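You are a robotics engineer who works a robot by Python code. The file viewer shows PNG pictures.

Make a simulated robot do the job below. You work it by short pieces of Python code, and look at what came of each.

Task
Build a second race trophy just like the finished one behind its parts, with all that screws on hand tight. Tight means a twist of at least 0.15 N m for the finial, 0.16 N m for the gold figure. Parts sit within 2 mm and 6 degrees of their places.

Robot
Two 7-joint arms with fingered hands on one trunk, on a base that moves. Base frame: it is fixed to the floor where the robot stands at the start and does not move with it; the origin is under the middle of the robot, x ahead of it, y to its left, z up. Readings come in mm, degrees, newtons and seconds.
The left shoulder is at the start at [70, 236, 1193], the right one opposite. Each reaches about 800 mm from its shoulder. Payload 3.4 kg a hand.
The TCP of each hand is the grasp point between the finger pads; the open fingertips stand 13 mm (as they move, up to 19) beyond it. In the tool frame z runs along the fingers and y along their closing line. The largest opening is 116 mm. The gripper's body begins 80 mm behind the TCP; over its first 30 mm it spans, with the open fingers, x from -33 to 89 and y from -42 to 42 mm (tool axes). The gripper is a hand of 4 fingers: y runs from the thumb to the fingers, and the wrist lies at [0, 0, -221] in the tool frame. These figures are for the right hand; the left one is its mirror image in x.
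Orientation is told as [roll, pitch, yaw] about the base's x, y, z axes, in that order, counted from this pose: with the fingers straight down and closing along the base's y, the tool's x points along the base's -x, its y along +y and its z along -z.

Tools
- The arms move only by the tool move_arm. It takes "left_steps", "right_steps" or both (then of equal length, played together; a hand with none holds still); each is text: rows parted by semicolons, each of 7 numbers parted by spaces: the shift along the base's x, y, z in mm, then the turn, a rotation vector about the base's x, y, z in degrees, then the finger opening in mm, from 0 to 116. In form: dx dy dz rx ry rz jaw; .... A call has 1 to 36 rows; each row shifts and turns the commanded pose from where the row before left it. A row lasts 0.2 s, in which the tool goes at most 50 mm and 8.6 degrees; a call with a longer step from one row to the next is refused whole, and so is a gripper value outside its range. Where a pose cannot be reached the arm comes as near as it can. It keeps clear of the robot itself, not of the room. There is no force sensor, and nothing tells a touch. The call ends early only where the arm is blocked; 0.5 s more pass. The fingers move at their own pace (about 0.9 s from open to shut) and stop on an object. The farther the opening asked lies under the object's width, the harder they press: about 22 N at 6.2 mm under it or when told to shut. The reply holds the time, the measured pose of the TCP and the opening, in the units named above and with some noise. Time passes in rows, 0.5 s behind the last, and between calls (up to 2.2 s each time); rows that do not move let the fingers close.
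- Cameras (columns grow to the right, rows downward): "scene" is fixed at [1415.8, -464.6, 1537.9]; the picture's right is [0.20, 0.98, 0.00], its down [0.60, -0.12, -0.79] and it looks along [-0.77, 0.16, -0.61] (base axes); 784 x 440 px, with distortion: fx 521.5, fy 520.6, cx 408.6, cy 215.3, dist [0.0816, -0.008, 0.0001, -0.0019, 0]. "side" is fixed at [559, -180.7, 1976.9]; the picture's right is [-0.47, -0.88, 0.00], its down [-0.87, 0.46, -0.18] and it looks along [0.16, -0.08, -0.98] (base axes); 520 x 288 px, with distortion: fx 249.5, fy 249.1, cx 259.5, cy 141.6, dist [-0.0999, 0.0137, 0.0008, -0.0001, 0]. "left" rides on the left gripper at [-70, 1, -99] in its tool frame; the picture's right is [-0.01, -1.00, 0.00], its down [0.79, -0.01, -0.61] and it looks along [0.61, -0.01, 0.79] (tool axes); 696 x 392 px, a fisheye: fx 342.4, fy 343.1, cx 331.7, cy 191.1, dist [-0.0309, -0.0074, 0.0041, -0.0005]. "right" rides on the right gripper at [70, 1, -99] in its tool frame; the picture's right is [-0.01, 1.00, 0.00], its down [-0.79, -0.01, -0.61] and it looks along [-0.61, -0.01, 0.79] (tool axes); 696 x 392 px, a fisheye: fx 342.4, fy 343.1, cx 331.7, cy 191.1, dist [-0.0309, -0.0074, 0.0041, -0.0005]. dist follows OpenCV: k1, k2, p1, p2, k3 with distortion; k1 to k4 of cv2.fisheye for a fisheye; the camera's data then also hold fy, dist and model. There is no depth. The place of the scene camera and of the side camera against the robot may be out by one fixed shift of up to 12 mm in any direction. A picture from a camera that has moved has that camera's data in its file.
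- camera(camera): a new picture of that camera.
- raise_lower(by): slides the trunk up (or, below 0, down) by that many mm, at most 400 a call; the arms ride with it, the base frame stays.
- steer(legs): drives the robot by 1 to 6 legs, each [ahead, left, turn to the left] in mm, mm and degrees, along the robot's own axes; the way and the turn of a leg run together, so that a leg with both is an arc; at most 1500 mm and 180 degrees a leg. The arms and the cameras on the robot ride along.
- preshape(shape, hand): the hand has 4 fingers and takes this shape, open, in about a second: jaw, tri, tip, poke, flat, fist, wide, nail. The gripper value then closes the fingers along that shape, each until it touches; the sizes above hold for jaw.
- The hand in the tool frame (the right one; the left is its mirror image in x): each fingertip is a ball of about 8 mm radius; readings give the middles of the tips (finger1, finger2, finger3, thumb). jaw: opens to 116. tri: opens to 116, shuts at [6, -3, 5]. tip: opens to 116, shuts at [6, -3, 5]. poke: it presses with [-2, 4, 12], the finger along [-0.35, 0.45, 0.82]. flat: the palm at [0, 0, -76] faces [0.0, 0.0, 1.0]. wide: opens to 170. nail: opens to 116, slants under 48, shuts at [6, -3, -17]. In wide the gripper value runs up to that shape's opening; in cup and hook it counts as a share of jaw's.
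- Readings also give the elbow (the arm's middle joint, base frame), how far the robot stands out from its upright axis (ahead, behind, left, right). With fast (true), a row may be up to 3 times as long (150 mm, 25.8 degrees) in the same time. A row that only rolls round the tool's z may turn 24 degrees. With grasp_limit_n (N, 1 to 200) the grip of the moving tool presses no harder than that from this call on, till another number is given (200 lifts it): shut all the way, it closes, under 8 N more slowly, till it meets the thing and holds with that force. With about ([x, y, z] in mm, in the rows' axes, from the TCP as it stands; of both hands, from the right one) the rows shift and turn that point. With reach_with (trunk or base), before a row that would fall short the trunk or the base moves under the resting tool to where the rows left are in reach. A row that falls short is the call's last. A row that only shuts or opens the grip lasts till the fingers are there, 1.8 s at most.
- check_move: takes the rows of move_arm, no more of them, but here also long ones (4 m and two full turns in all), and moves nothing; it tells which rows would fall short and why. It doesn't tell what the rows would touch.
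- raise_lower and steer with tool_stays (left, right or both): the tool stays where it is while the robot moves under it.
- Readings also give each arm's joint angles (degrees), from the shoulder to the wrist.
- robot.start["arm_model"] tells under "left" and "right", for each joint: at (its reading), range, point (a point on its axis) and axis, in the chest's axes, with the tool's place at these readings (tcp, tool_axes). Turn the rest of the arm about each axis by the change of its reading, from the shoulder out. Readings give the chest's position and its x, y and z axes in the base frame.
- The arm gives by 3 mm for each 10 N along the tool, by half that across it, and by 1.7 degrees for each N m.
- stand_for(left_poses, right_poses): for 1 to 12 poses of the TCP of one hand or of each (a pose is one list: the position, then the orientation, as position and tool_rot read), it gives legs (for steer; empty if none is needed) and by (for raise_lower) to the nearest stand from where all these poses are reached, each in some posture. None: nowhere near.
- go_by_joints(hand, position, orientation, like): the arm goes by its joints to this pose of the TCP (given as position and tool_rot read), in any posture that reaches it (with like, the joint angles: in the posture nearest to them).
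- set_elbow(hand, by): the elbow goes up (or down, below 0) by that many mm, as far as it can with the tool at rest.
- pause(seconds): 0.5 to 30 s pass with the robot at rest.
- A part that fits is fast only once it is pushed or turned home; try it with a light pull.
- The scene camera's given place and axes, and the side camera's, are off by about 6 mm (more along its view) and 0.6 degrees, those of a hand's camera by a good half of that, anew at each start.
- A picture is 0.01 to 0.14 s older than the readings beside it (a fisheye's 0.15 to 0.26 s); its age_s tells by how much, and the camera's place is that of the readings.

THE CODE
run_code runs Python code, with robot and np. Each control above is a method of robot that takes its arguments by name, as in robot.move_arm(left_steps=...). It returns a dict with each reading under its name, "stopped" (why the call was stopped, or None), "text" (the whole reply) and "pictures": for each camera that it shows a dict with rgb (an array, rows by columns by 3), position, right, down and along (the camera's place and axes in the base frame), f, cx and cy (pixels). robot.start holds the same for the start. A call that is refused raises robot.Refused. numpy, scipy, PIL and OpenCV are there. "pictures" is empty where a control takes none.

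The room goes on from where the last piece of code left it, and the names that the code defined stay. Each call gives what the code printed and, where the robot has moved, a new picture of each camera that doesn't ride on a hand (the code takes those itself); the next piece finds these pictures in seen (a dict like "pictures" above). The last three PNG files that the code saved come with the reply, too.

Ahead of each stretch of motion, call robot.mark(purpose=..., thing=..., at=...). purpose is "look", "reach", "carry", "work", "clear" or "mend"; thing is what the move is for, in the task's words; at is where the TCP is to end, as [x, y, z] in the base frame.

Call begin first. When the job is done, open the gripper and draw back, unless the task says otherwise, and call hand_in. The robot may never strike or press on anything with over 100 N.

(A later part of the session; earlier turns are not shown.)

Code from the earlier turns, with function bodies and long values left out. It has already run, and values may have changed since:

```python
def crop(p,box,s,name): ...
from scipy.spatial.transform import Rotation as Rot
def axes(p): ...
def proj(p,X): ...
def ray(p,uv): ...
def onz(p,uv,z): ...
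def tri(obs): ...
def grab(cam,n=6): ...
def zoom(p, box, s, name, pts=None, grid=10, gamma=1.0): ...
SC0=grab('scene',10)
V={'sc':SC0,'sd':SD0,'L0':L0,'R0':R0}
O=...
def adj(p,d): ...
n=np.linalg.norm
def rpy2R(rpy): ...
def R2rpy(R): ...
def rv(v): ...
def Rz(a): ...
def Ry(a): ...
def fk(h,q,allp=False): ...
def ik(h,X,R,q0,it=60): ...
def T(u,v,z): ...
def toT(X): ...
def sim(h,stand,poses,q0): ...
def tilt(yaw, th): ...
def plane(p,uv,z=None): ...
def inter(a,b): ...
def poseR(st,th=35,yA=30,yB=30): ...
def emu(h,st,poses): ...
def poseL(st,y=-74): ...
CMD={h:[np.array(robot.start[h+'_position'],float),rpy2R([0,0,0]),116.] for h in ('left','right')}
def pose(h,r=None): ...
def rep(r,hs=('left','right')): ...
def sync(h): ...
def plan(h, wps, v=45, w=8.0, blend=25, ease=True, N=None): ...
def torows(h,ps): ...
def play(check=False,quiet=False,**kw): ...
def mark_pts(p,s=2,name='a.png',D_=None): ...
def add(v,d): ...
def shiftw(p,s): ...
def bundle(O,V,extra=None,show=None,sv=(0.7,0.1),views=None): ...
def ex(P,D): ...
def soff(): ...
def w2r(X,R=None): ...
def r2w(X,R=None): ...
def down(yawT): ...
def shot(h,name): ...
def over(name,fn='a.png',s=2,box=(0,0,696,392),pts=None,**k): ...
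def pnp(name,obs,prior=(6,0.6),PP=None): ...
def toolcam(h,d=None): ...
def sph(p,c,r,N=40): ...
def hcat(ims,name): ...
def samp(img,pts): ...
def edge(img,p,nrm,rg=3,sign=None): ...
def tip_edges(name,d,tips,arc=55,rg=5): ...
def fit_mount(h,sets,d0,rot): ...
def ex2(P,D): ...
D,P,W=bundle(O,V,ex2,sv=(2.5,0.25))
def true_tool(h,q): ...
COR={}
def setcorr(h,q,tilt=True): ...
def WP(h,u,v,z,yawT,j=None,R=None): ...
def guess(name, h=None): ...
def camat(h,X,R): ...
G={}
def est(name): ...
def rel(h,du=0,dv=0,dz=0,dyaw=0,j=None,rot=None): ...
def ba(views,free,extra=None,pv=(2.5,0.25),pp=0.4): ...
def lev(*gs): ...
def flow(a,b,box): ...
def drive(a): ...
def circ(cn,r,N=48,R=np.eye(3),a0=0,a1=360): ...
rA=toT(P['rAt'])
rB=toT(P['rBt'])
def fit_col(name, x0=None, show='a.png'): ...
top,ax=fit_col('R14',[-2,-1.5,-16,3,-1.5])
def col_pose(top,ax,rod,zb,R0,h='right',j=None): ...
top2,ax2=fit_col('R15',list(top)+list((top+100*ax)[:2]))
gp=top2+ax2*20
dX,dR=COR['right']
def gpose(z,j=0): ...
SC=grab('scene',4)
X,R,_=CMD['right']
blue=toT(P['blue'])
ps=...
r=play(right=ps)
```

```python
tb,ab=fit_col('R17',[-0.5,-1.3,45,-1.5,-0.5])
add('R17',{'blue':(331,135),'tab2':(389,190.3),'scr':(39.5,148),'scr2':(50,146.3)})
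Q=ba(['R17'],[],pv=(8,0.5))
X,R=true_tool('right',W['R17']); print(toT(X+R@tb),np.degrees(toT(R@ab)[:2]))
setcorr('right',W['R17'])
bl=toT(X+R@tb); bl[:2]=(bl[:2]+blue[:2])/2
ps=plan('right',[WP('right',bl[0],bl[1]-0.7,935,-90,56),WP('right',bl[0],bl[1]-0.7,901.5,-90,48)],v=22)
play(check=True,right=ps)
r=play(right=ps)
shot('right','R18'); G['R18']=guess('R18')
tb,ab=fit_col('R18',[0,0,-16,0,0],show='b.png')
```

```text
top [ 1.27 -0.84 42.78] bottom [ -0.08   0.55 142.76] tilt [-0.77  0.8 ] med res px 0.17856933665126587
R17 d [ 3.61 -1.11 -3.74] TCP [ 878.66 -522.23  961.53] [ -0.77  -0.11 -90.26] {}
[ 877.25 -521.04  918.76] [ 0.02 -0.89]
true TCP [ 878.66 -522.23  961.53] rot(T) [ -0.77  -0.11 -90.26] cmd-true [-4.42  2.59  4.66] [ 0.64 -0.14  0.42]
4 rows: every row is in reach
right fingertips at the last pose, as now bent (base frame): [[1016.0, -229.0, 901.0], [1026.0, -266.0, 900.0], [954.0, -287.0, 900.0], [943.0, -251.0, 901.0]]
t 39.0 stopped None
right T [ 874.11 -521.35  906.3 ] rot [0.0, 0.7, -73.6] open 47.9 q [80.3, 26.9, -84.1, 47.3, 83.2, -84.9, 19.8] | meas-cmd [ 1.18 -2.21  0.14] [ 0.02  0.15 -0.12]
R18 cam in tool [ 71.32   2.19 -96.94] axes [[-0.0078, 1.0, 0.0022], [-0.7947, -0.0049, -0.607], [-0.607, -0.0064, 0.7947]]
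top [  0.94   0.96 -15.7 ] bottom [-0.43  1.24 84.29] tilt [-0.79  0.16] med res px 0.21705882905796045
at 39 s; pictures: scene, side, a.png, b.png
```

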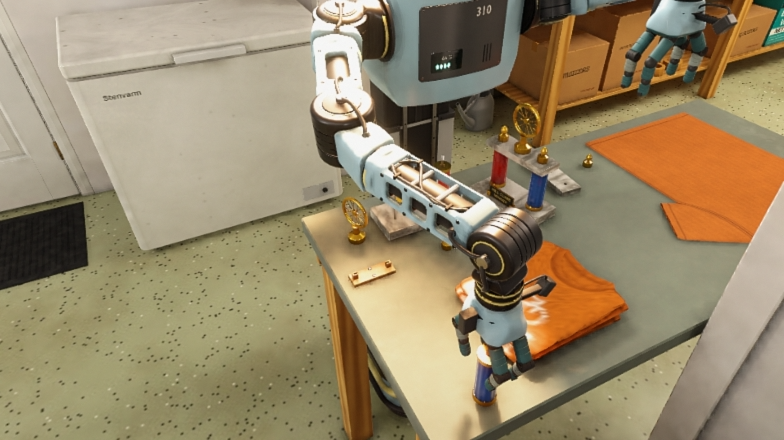

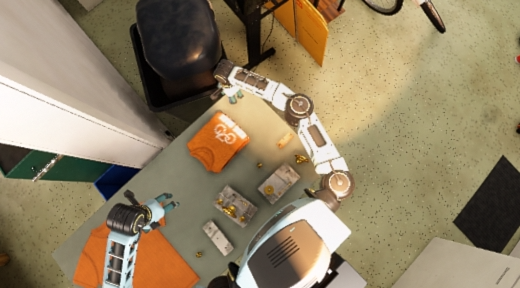

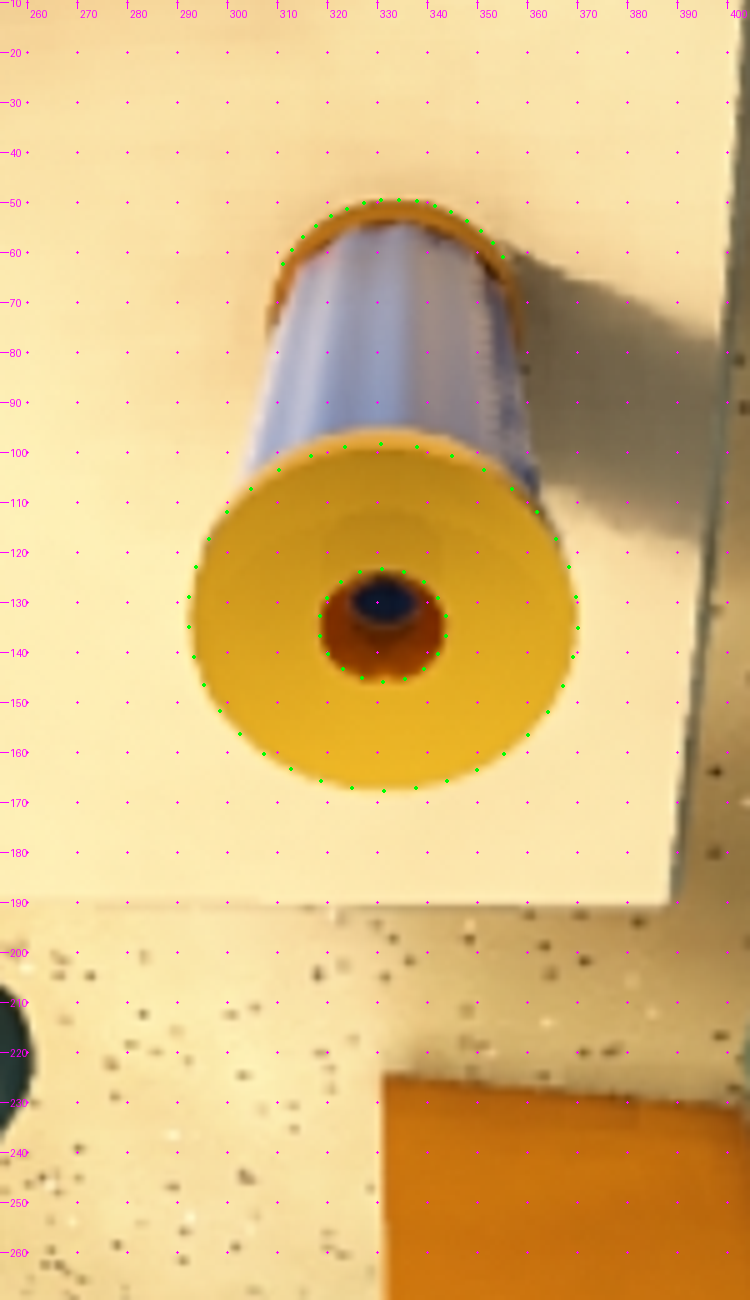

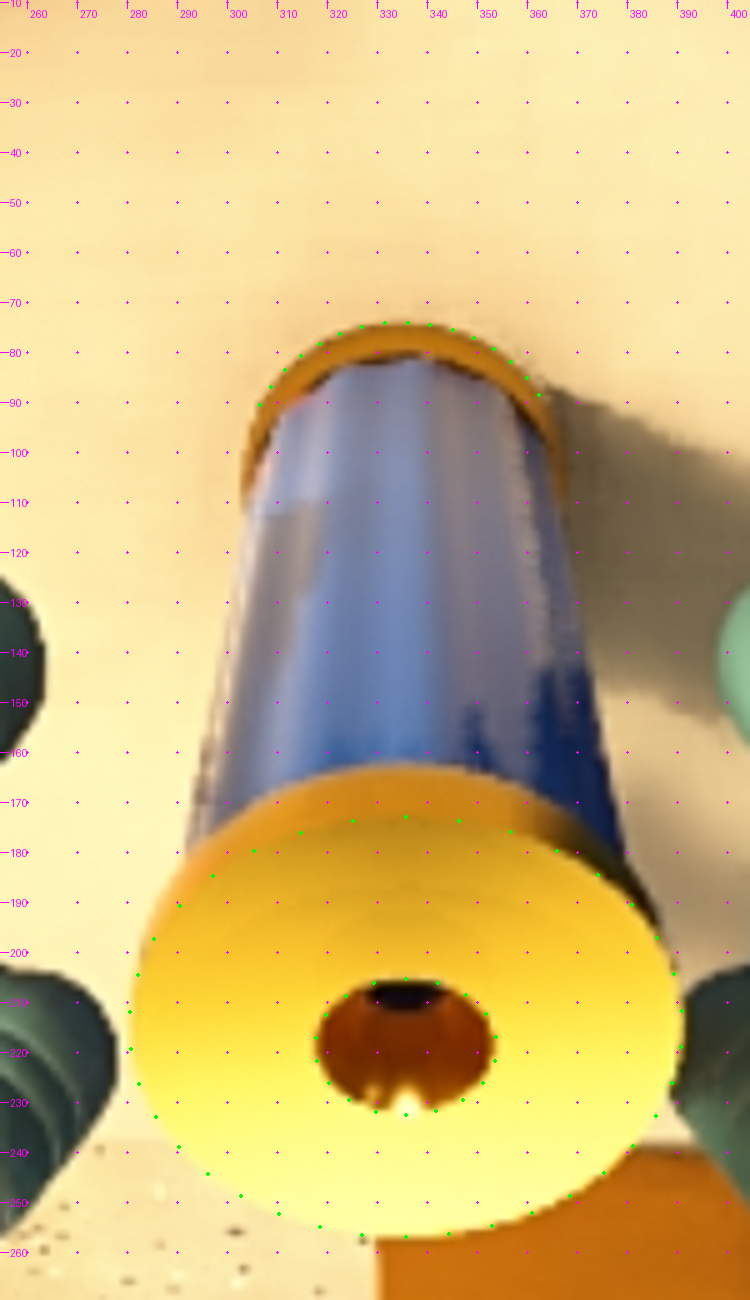

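```python
X,R,_=rel('right',0.7,0,0)
r=play(right=[(X,R,0)],grasp_limit_n=12); print(r['right_fingertips'])
ps=plan('right',[rel('right',dz=45),WP('right',740,-490,1055,-90),WP('right',rB[0]+150,rB[1],1072,-90)],v=45,blend=30)
play(check=True,right=ps)
robot.mark(purpose='carry',thing='blue column',at=list(WP('right',rB[0],rB[1],927,-90)[0]))
r=play(right=ps); print(r['right_fingertips'])
drive(-150)
shot('right','R19'); G['R19']=guess('R19'); over('R19')
top,ax=fit_col('R19',[0,0,-16,0,0],show='b.png')
SC=grab('scene',4); zoom(SC,(340,70,470,240),7,'c.png')
```

```text
t 41.2 stopped None
right T [ 875.78 -520.59  905.7 ] rot [0.0, 0.7, -73.5] open 11.8 q [80.3, 26.6, -84.1, 47.0, 83.2, -84.9, 19.7] | meas-cmd [ 2.16 -1.44 -0.46] [ 0.02  0.15 -0.02]
[[18.6, 13.8, 4.1], [-18.7, 12.5, 3.6], [-19.9, -12.1, 3.8], [19.2, -10.4, 4.9]]
10 rows: every row is in reach
right fingertips at the last pose, as now bent (base frame): [[714.0, -254.0, 1072.0], [724.0, -291.0, 1072.0], [700.0, -298.0, 1072.0], [690.0, -261.0, 1072.0]]
t 43.8 stopped None
right T [ 602.22 -461.92 1077.9 ] rot [0.1, 0.6, -73.5] open 11.8 q [92.4, 61.6, -71.5, 130.7, 104.6, -104.1, 70.7] | meas-cmd [ 2.01 -2.57  1.24] [-0.05  0.03 -0.02]
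[[19.4, 13.3, 4.0], [-18.7, 12.5, 3.6], [-19.9, -12.1, 3.8], [19.2, -10.4, 4.9]]
t 46.0 stopped None
left T [ 503.92  -40.54 1141.4 ] rot [0.1, 0.3, 15.9] open 89.7 q [109.4, 59.1, -81.3, 113.8, -69.8, 108.7, -31.2] | meas-cmd [ 1.96 -2.96 -0.  ] [-0.08  0.29 -0.1 ]
right T [ 452.68 -462.58 1076.5 ] rot [-0.1, 0.7, -73.8] open 11.7 q [92.3, 61.6, -71.5, 130.6, 104.7, -104.1, 70.7] | meas-cmd [ 2.01 -2.57  1.24] [-0.01  0.25 -0.32]
R19 cam in tool [ 70.86  -1.91 -98.94] axes [[-0.0063, 1.0, 0.0005], [-0.7946, -0.0047, -0.6072], [-0.6071, -0.0042, 0.7946]]
top [  1.16   0.76 -16.95] bottom [ 0.73  0.55 83.05] tilt [-0.25 -0.12] med res px 0.15718302636053544
at 46 s; pictures: scene, side, a.png, b.png, c.png
```

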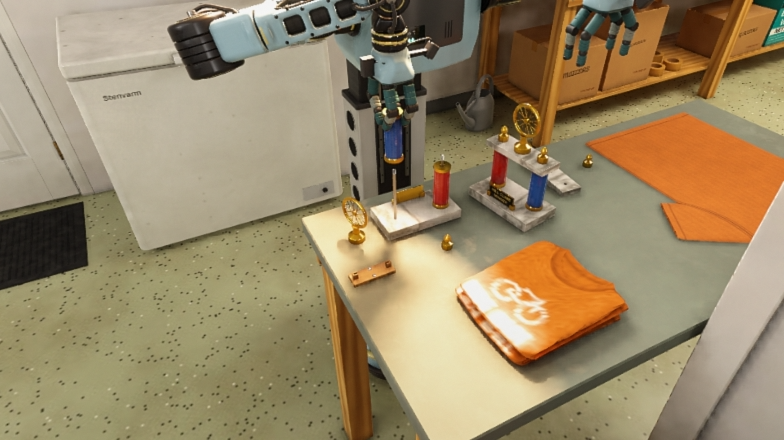

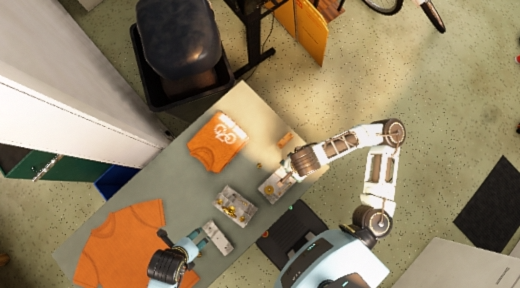

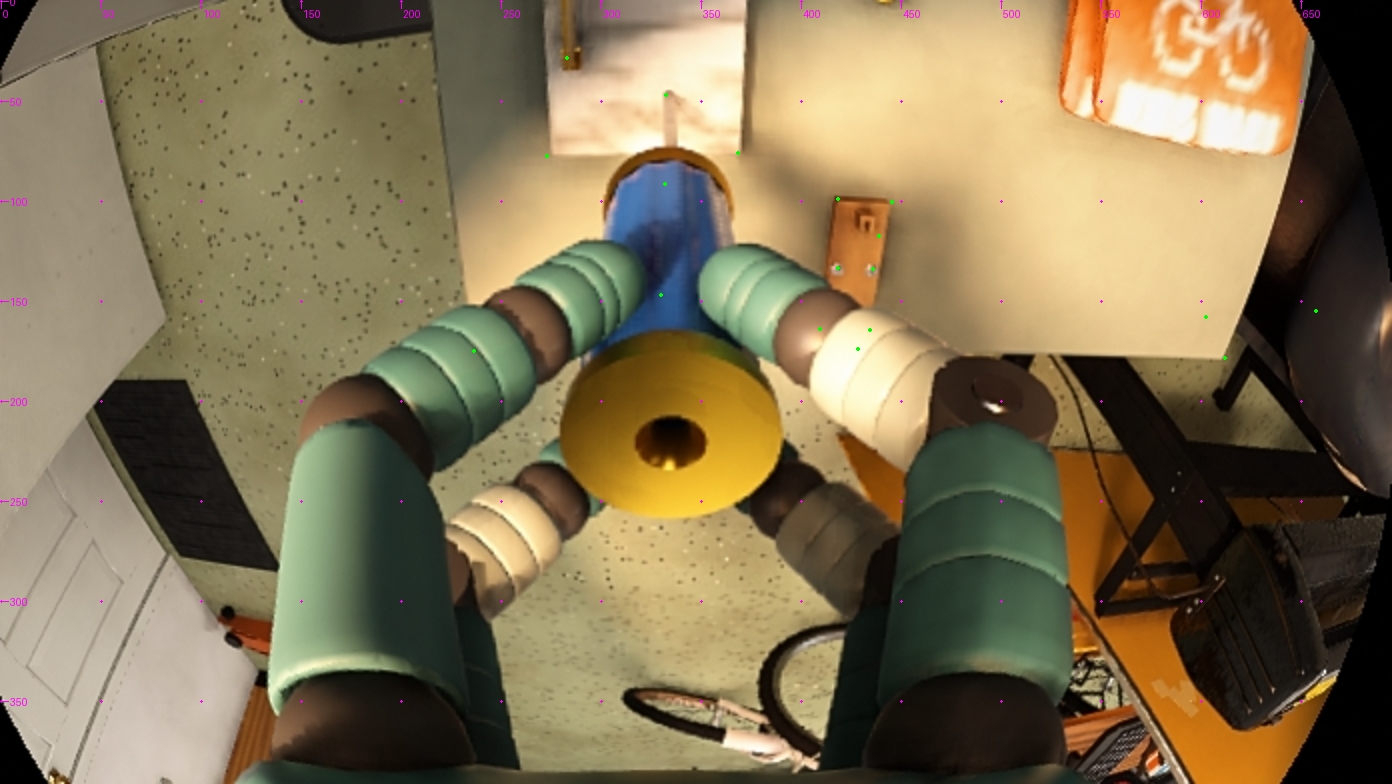

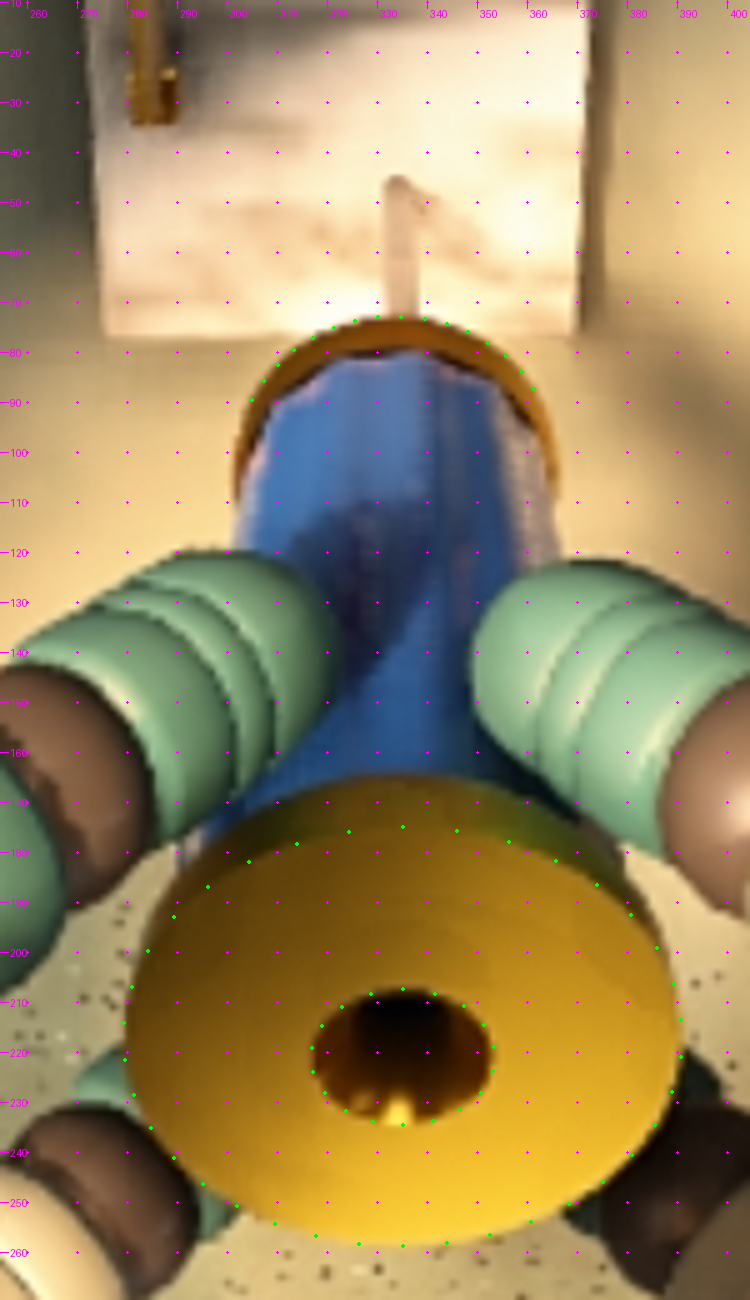

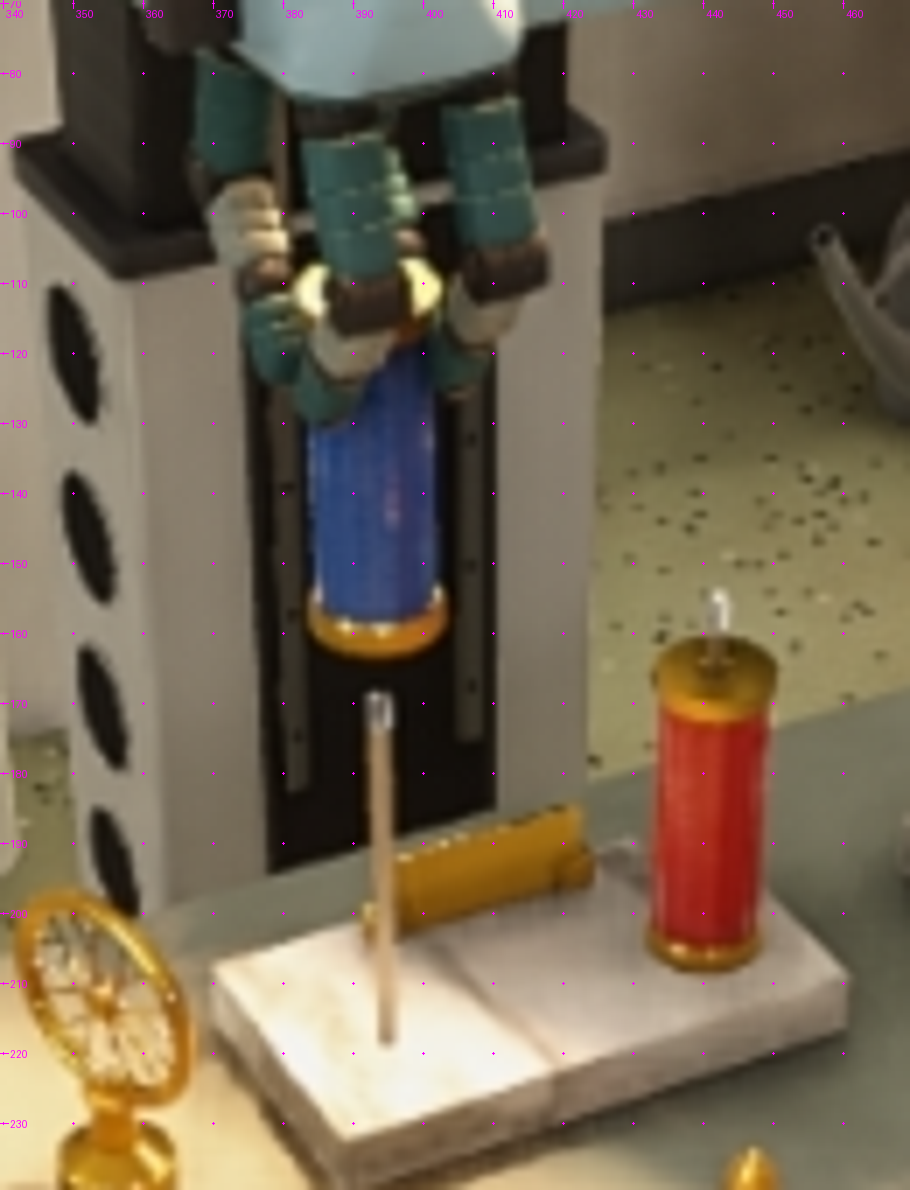

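```python
add('R19',{'B1':(275.3,77.3),'B4':(369.6,76.3),'rBf':(334.3,47),'scr':(418,133.5),'scr2':(435,134.3),'tab2':(611,178.8),'h1':(417,98.3),'h2':(444.5,100.3)})
Q=ba(['R19'],[],pv=(6,0.4))
X,R=setcorr('right',W['R19'])
ft=toT(onz(W['R19'],(334.3,47),842.7))
print('foot',ft,'bottom',toT(X+R@(top+100*ax)),'axis',np.degrees(toT(R@ax)[:2]),'rod',rB)
print([flow(SC0,SC,b) for b in [(388,163,399,178),(388,210,402,224),(436,150,448,160),(365,200,380,215),(452,200,466,220),(435,230,458,255)]])
rBe=(ft+rB)/2
ps=[col_pose(top,ax,rBe,z,R,j=0) for z in (982,973,964,954,940,925)]
r=play(right=ps)
shot('right','R20'); G['R20']=guess('R20')
top2,ax2=fit_col('R20',list(top)+list((top+100*ax)[:2]))
over('R20','b.png')
```

```text
R19 d [-0.26  0.98  5.99] TCP [ 454.67 -461.34 1076.37] [ -0.18   0.16 -89.87] {'h1': [0.7, 0.4]}
  h1 [ 548.17 -522.21  825.37] [-0.63  0.26 -0.22]
true TCP [ 454.67 -461.34 1076.37] rot(T) [ -0.18   0.16 -89.87] cmd-true [-4.    1.33 -1.11] [ 0.48 -0.32  0.29]
foot [ 455.38 -461.74  842.7 ] bottom [ 454.95 -460.37  993.32] axis [-0.3  -0.08] rod [ 454.63 -461.94  968.22]
[array([0.29, 0.75]), array([0.08, 0.2 ]), array([ 0.27, -0.  ]), array([-0.34,  0.18]), array([1.44, 1.76]), array([ 0.07, -0.09])]
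t 47.8 stopped None
right T [ 451.32 -462.6  1009.2 ] rot [0.0, 0.7, -73.8] open 11.7 q [84.5, 64.3, -76.0, 134.2, 94.7, -97.4, 69.5] | meas-cmd [ 1.04 -1.    2.26] [-0.15  0.42 -0.32]
R20 cam in tool [ 70.66   1.12 -98.74] axes [[-0.0074, 1.0, -0.0007], [-0.7946, -0.0063, -0.6071], [-0.6071, -0.0039, 0.7946]]
top [  0.78   0.03 -17.1 ] bottom [ 1.86  2.99 82.85] tilt [0.62 1.7 ] med res px 0.1456488250868546
at 48 s; pictures: scene, side, a.png, b.png
```

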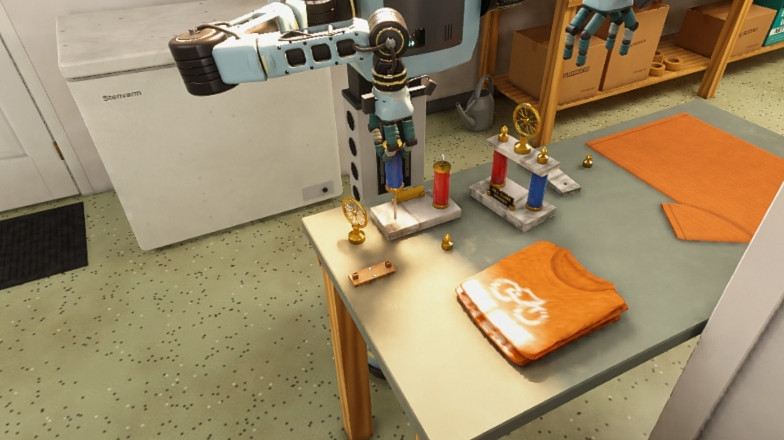

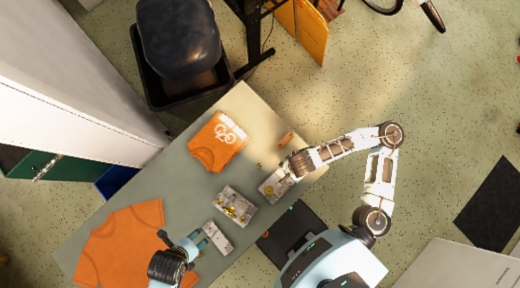

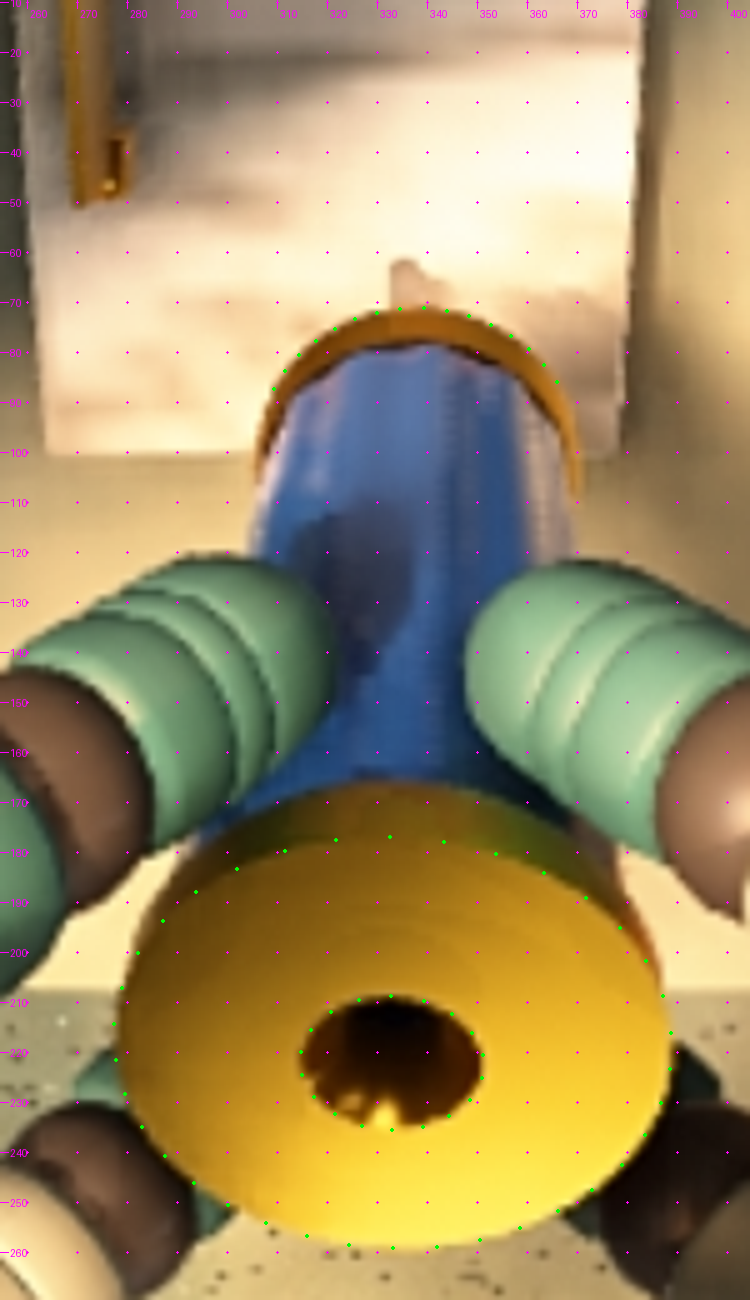

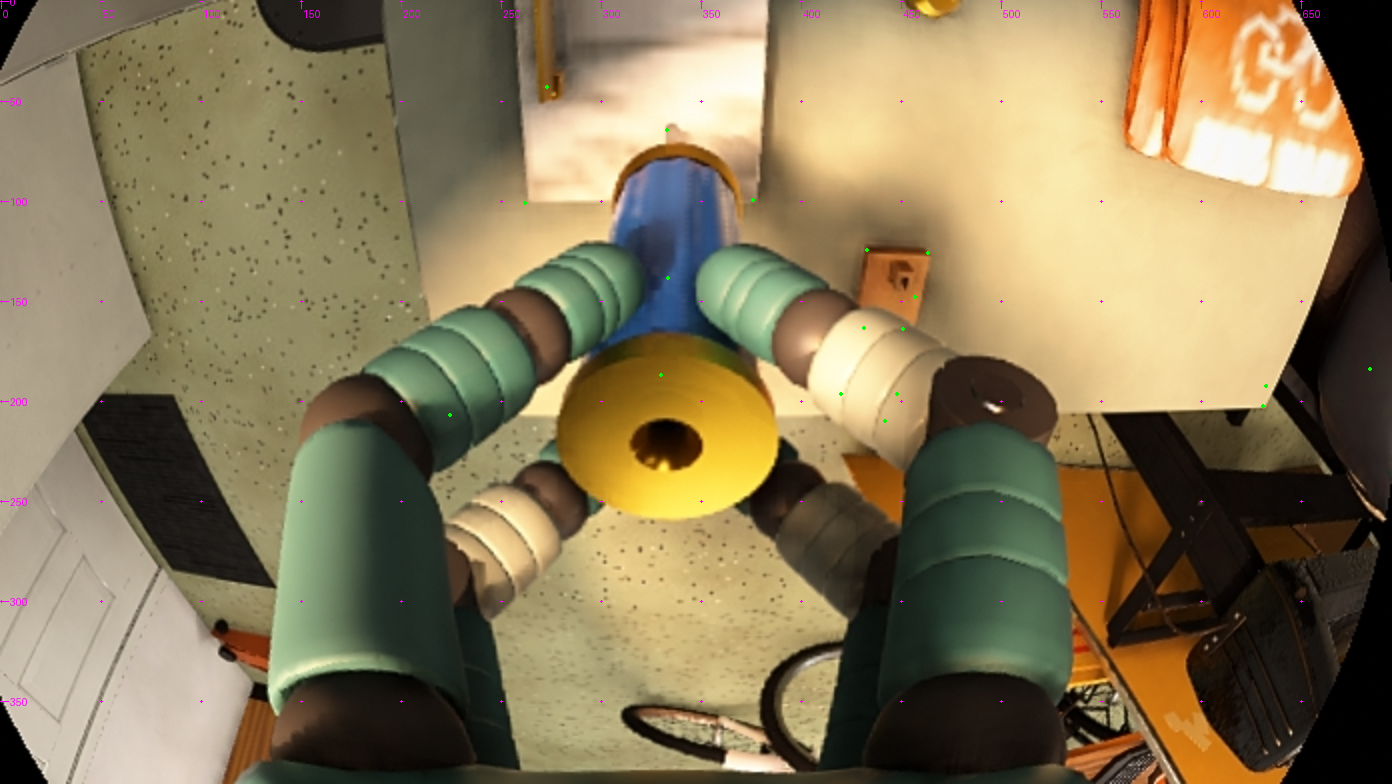

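```python
X,R,_=rel('right',1.6,0.3,0)
ps=[(X+T(0,0,-d),R,0) for d in (10,30,50,67,77,82.8)]
r=play(right=ps)
shot('right','R21'); G['R21']=guess('R21')
over('R21','a.png')
SC=grab('scene',4); zoom(SC,(340,100,470,240),7,'b.png')
sync('left'); shot('left','L3'); G['L3']=adj(W['L2'],np.zeros(6)); over('L3','c.png')
```

```text
t 49.6 stopped None
right T [ 452.68 -461.85  926.8 ] rot [0.0, 0.6, -73.8] open 11.7 q [75.4, 64.4, -84.6, 133.5, 80.2, -88.0, 68.5] | meas-cmd [ 0.8  -0.55  2.66] [-0.24  0.39 -0.32]
R21 cam in tool [  70.12    0.28 -100.37] axes [[-0.0075, 1.0, -0.0004], [-0.7951, -0.0062, -0.6065], [-0.6064, -0.0042, 0.7951]]
L3 cam in tool [-70.08  -0.62 -98.95] axes [[-0.0088, -1.0, -0.0008], [0.796, -0.0065, -0.6053], [0.6052, -0.006, 0.796]]
at 50 s; pictures: scene, side, a.png, b.png, c.png
```

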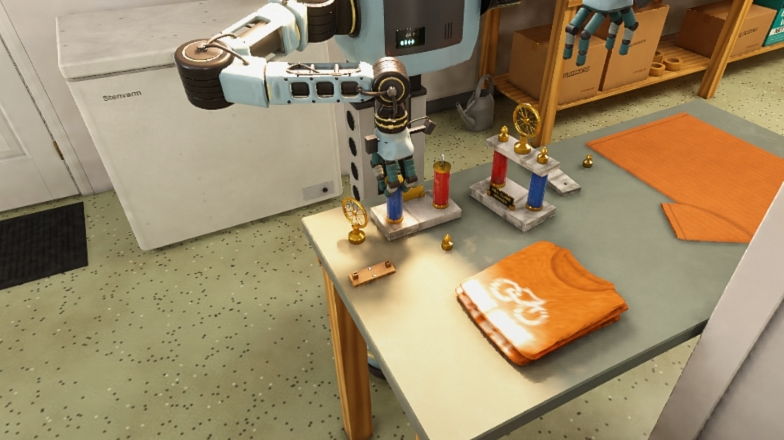

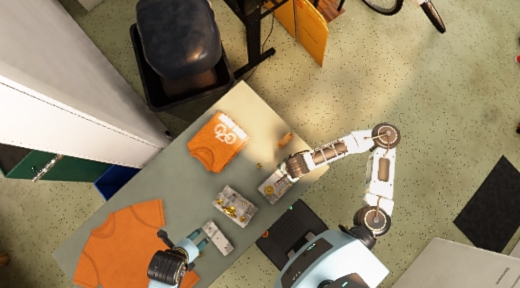

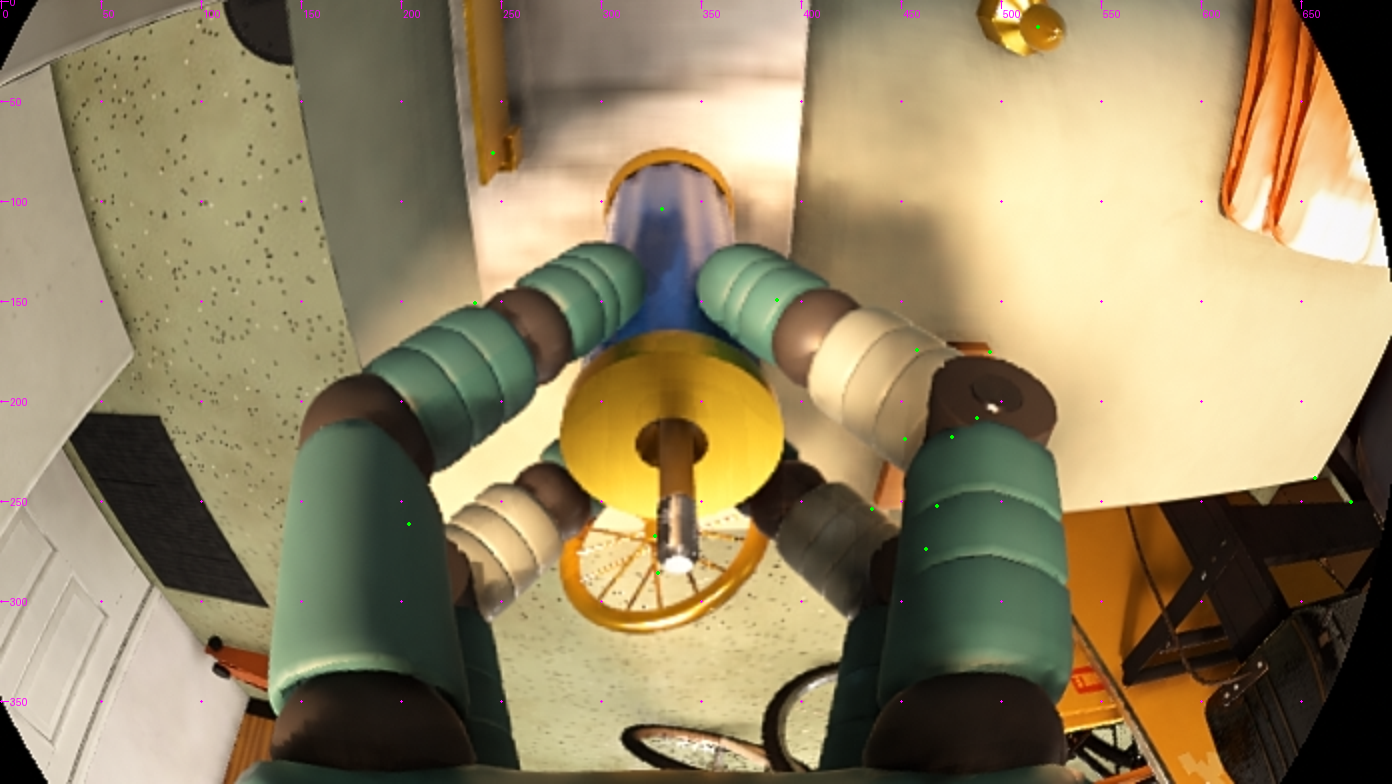

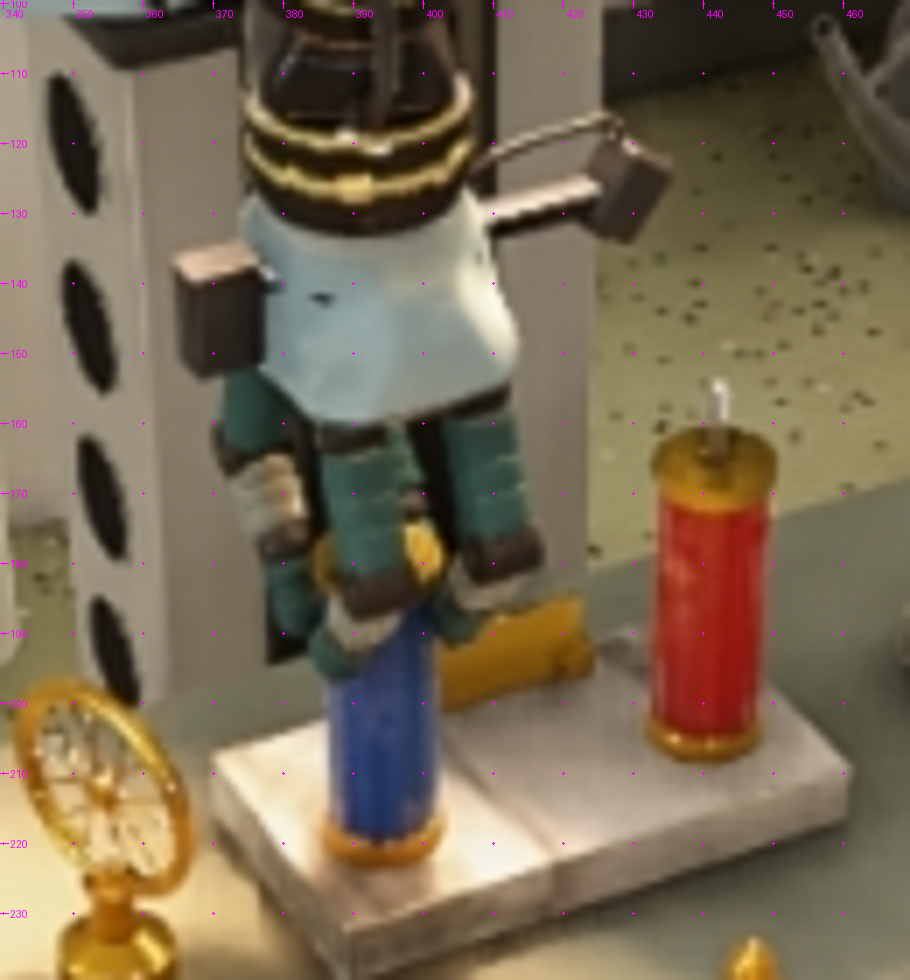

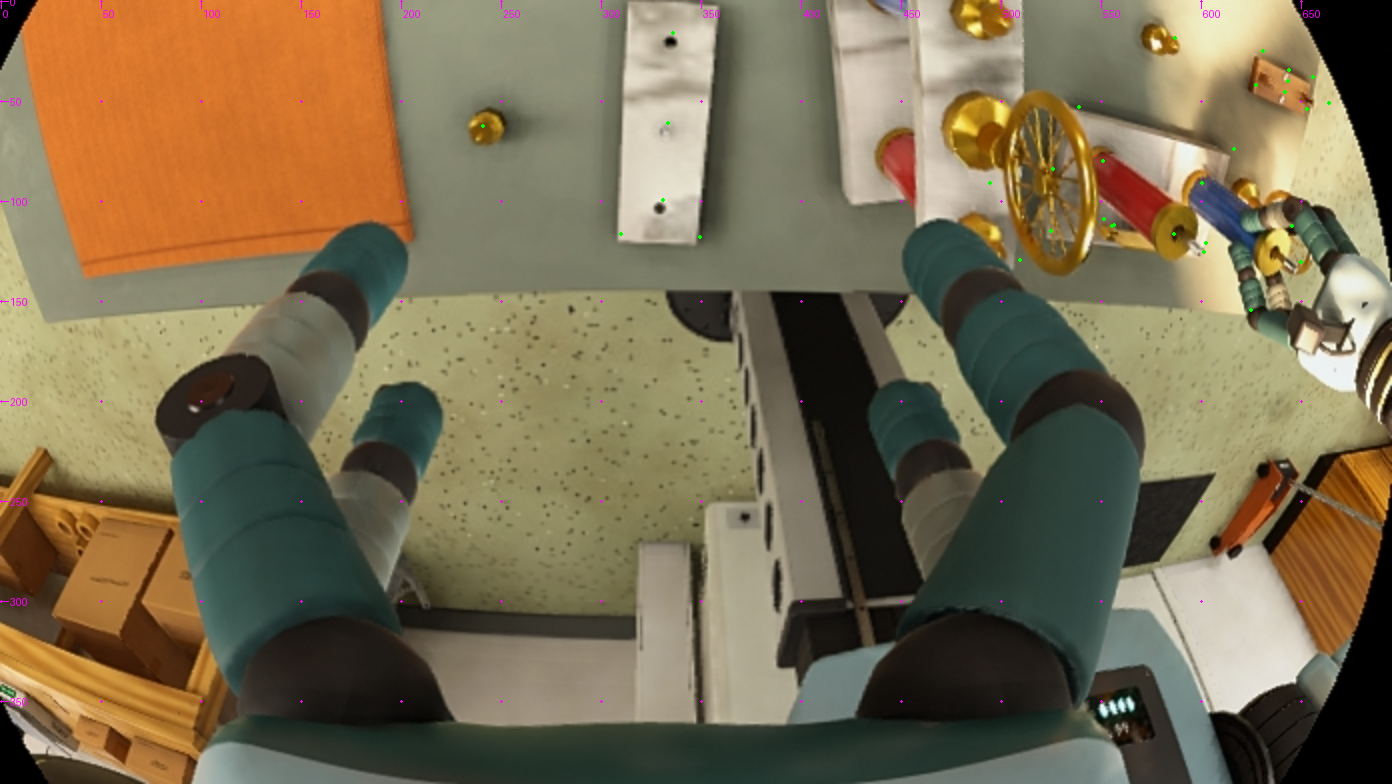

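```python
L3=V['L3']
def blob(p,uv,r=6,dark=True):
    g=p['rgb'].astype(float).mean(2); u,v=uv
    for i in range(3):
        yy,xx=np.mgrid[int(round(v))-r:int(round(v))+r+1,int(round(u))-r:int(round(u))+r+1]; a=g[yy,xx]; a=a if dark else -a
        bg=np.percentile(a,70); w=np.clip((bg-a)/(bg-a.min())-0.3,0,0.4); u,v=(w*xx).sum()/w.sum(),(w*yy).sum()/w.sum()
    return (u,v)
add('L3',{'hF':blob(L3,(335,20.5)),'hN':blob(L3,(329.5,104))})
for k,b in {'T3':(303,110,316,123),'T4':(343,110,356,123),'f2b':(232,47,256,70),'f1b':(570,5,594,26),'h2':(622,18,660,55),'tab1':(615,144,632,160)}.items():
    # follow the same patches from the earlier picture of this stand
    A=dict(V['L2']); B=dict(L3); B['rgb']=np.roll(L3['rgb'],(-4,1),(0,1)); d=flow(A,B,b)+[-1,4]; print(k,d)
    if 'L2' in O[k] and k!='tab1': O[k]['L3']=tuple(np.array(O[k]['L2'])+d)
Q=ba(['L3'],[],pv=(6,0.2))
setcorr('left',W['L3'])
bc=toT((P['hF']+P['hN'])/2); d=toT(P['hF']-P['hN']); byaw=np.degrees(np.arctan2(d[1],d[0])); print(bc,byaw)
X,R,_=CMD['right']
robot.mark(purpose='clear',thing='blue column',at=list(X+T(0,0,80)))
r=play(right=[(X,R,46)],quiet=True)
psR=plan('right',[rel('right',dz=85,j=50),WP('right',560,-560,1010,0,70),WP('right',575,-590,985,90,90)],v=45,w=8.4,blend=20)
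psL=plan('left',[WP('left',bc[0],bc[1],885,byaw,76)],v=40)
print(len(psR),len(psL))
play(check=True,right=psR,left=psL)
```

```text
T3 [-1.5   3.26]
T4 [-1.69  3.3 ]
f2b [-1.32  4.  ]
f1b [-1.75  3.95]
h2 [-0.86  3.43]
tab1 [-0.68  4.92]
L3 d [ 5.43 -1.41  0.69] TCP [ 503.15  -41.42 1144.39] [ 0.4   0.3  -0.18] {}
true TCP [ 503.15  -41.42 1144.39] rot(T) [ 0.4   0.3  -0.18] cmd-true [-0.47  1.98 -2.39] [-0.4  -0.1  -0.02]
[455.34 -43.37 832.8 ] -3.551988380532203
25 8
25 rows: every row is in reach
left fingertips at the last pose, as now bent (base frame): [[457.0, 140.0, 878.0], [420.0, 132.0, 877.0], [443.0, 28.0, 878.0], [480.0, 37.0, 878.0]]
right fingertips at the last pose, as now bent (base frame): [[688.0, -436.0, 981.0], [677.0, -399.0, 981.0], [739.0, -381.0, 982.0], [748.0, -417.0, 981.0]]
at 51 s; pictures: scene, side
```

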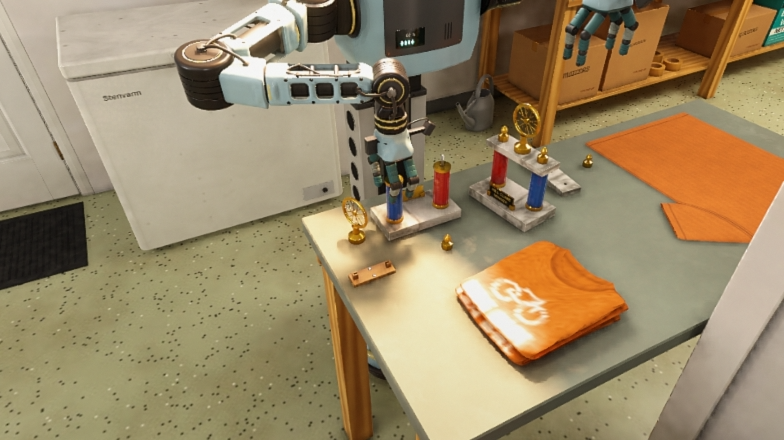

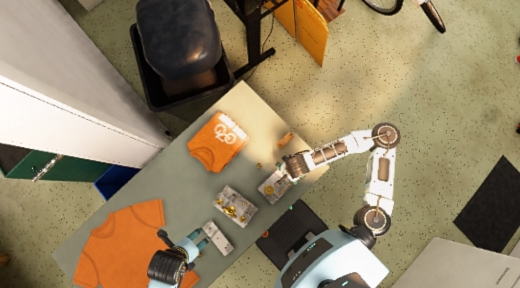

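```python
psR=plan('right',[rel('right',dz=85,j=50),WP('right',500,-530,1030,0,80),WP('right',540,-570,1040,105,116)],v=45,w=8.4,blend=20)
psL=plan('left',[WP('left',bc[0],bc[1],880,byaw,76)],N=14)
play(check=True,right=psR,left=psL)
robot.mark(purpose='reach',thing='top bar (right hand draws back meanwhile)',at=list(WP('left',bc[0],bc[1],833,0)[0]))
r=play(right=psR,left=psL)
shot('left','L4'); G['L4']=guess('L4'); over('L4','a.png')
shot('right','R22'); G['R22']=guess('R22'); over('R22','b.png')
```

```text
27 rows: every row is in reach
left fingertips at the last pose, as now bent (base frame): [[457.0, 140.0, 873.0], [420.0, 132.0, 873.0], [443.0, 28.0, 874.0], [480.0, 36.0, 874.0]]
right fingertips at the last pose, as now bent (base frame): [[656.0, -432.0, 1036.0], [636.0, -399.0, 1036.0], [691.0, -366.0, 1037.0], [709.0, -398.0, 1037.0]]
t 56.9 stopped None
left T [454.75 -43.93 878.  ] rot [-0.1, -0.3, 12.6] open 75.0 q [77.8, 68.3, -99.4, 130.5, -107.6, 77.0, -28.7] | meas-cmd [-0.11 -2.54  0.39] [ 0.32 -0.11  0.07]
right T [ 536.86 -569.73 1040.3 ] rot [-0.6, -0.1, 121.2] open 115.9 q [77.9, 69.2, -65.9, 112.7, 90.8, -102.7, -152.6] | meas-cmd [ 0.87 -1.05  1.41] [-0.15 -0.28 -0.19]
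L4 cam in tool [-71.16   1.87 -98.53] axes [[-0.0085, -1.0, -0.0012], [0.7946, -0.006, -0.607], [0.607, -0.0061, 0.7947]]
R22 cam in tool [ 70.22   1.86 -97.75] axes [[-0.0085, 1.0, 0.0009], [-0.7929, -0.0062, -0.6093], [-0.6093, -0.0058, 0.7929]]
at 57 s; pictures: scene, side, a.png, b.png
```

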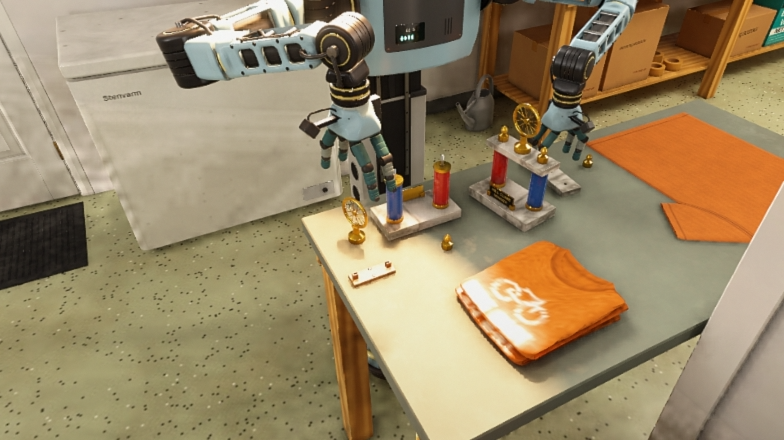

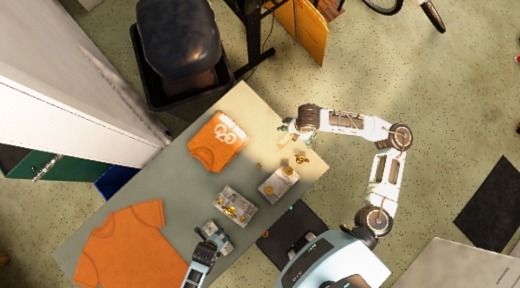

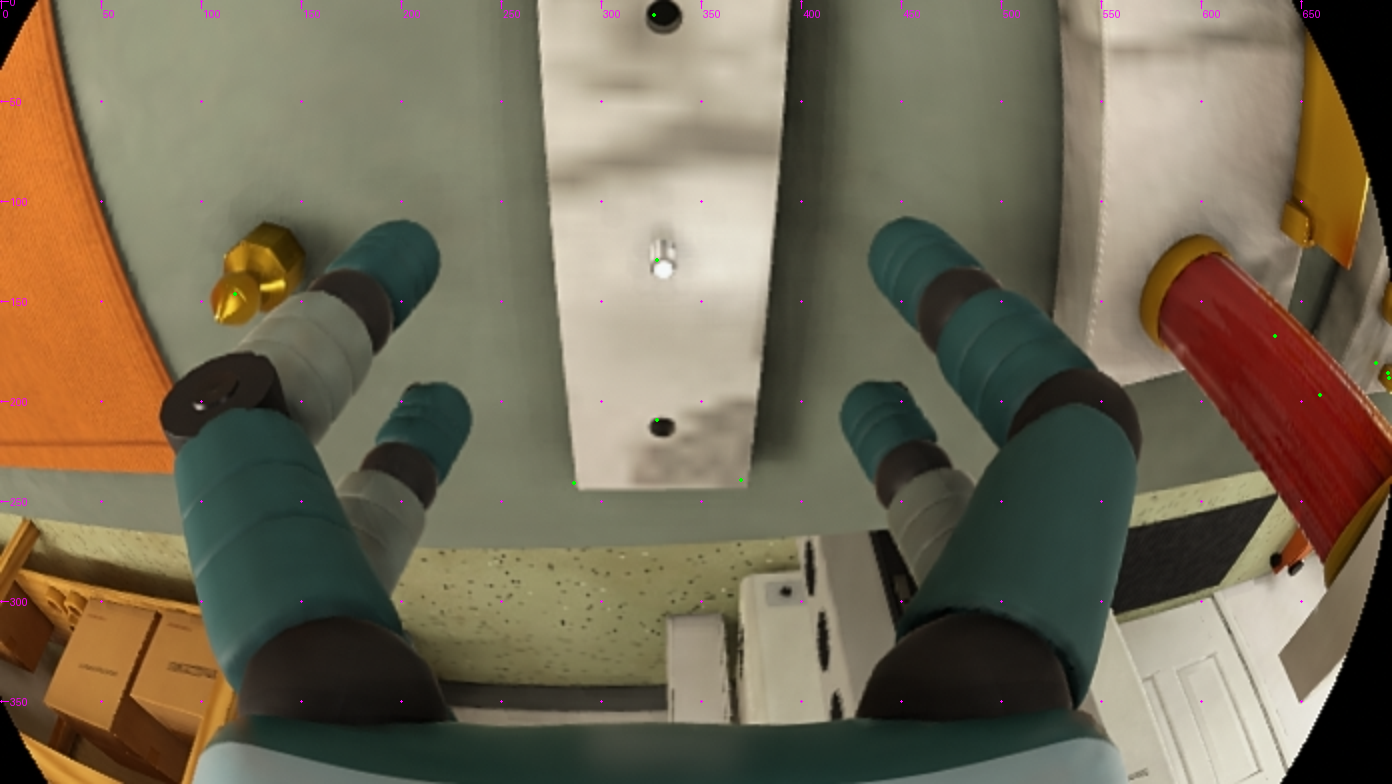

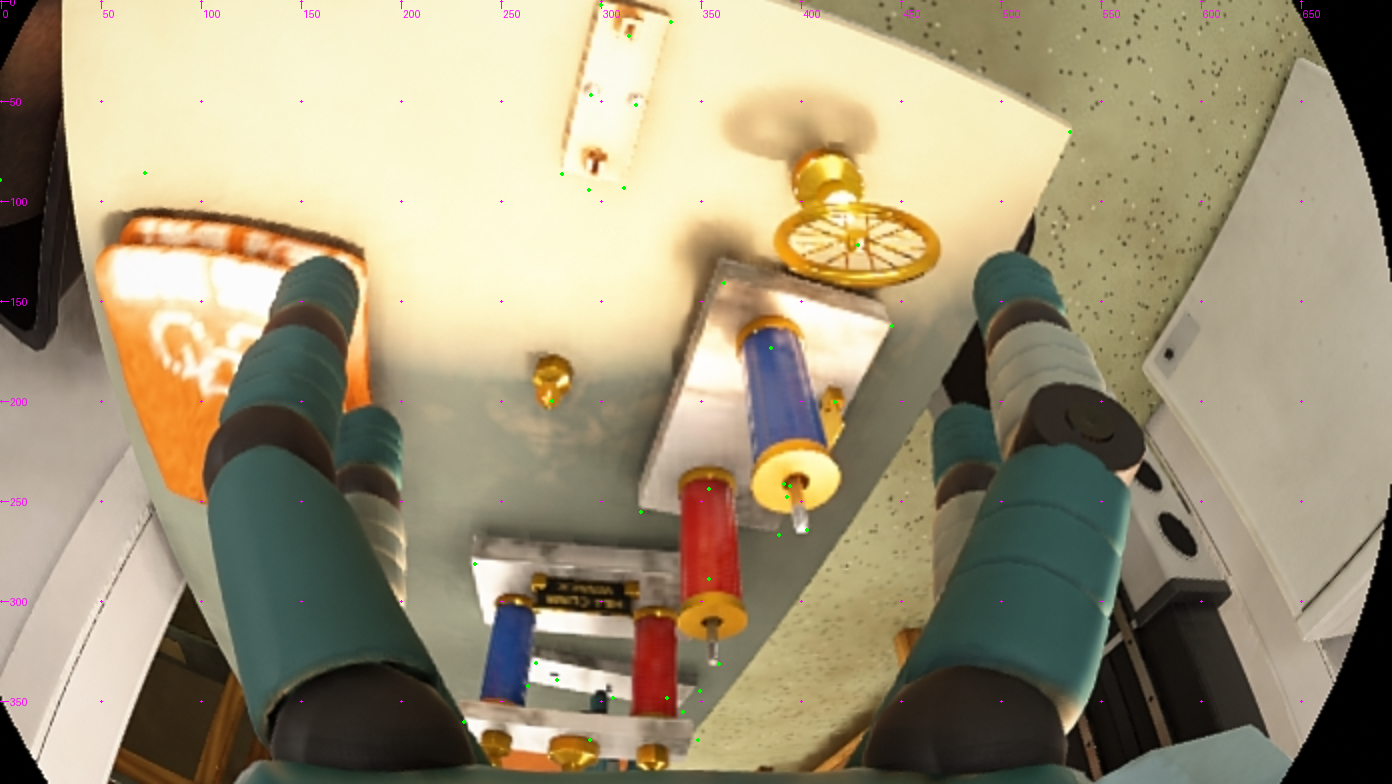

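```python
L4=V['L4']
hcat([zoom(L4,(305,0,360,150),8,None,gamma=1.3),zoom(L4,(275,180,385,260),8,None,gamma=1.3)],'a.png')
zoom(L4,(90,100,170,175),12,'b.png')
zoom(V['R22'],(250,120,470,345),5,'c.png',gamma=1.2)
```

```text
at 57 s; pictures: a.png, b.png, c.png
```

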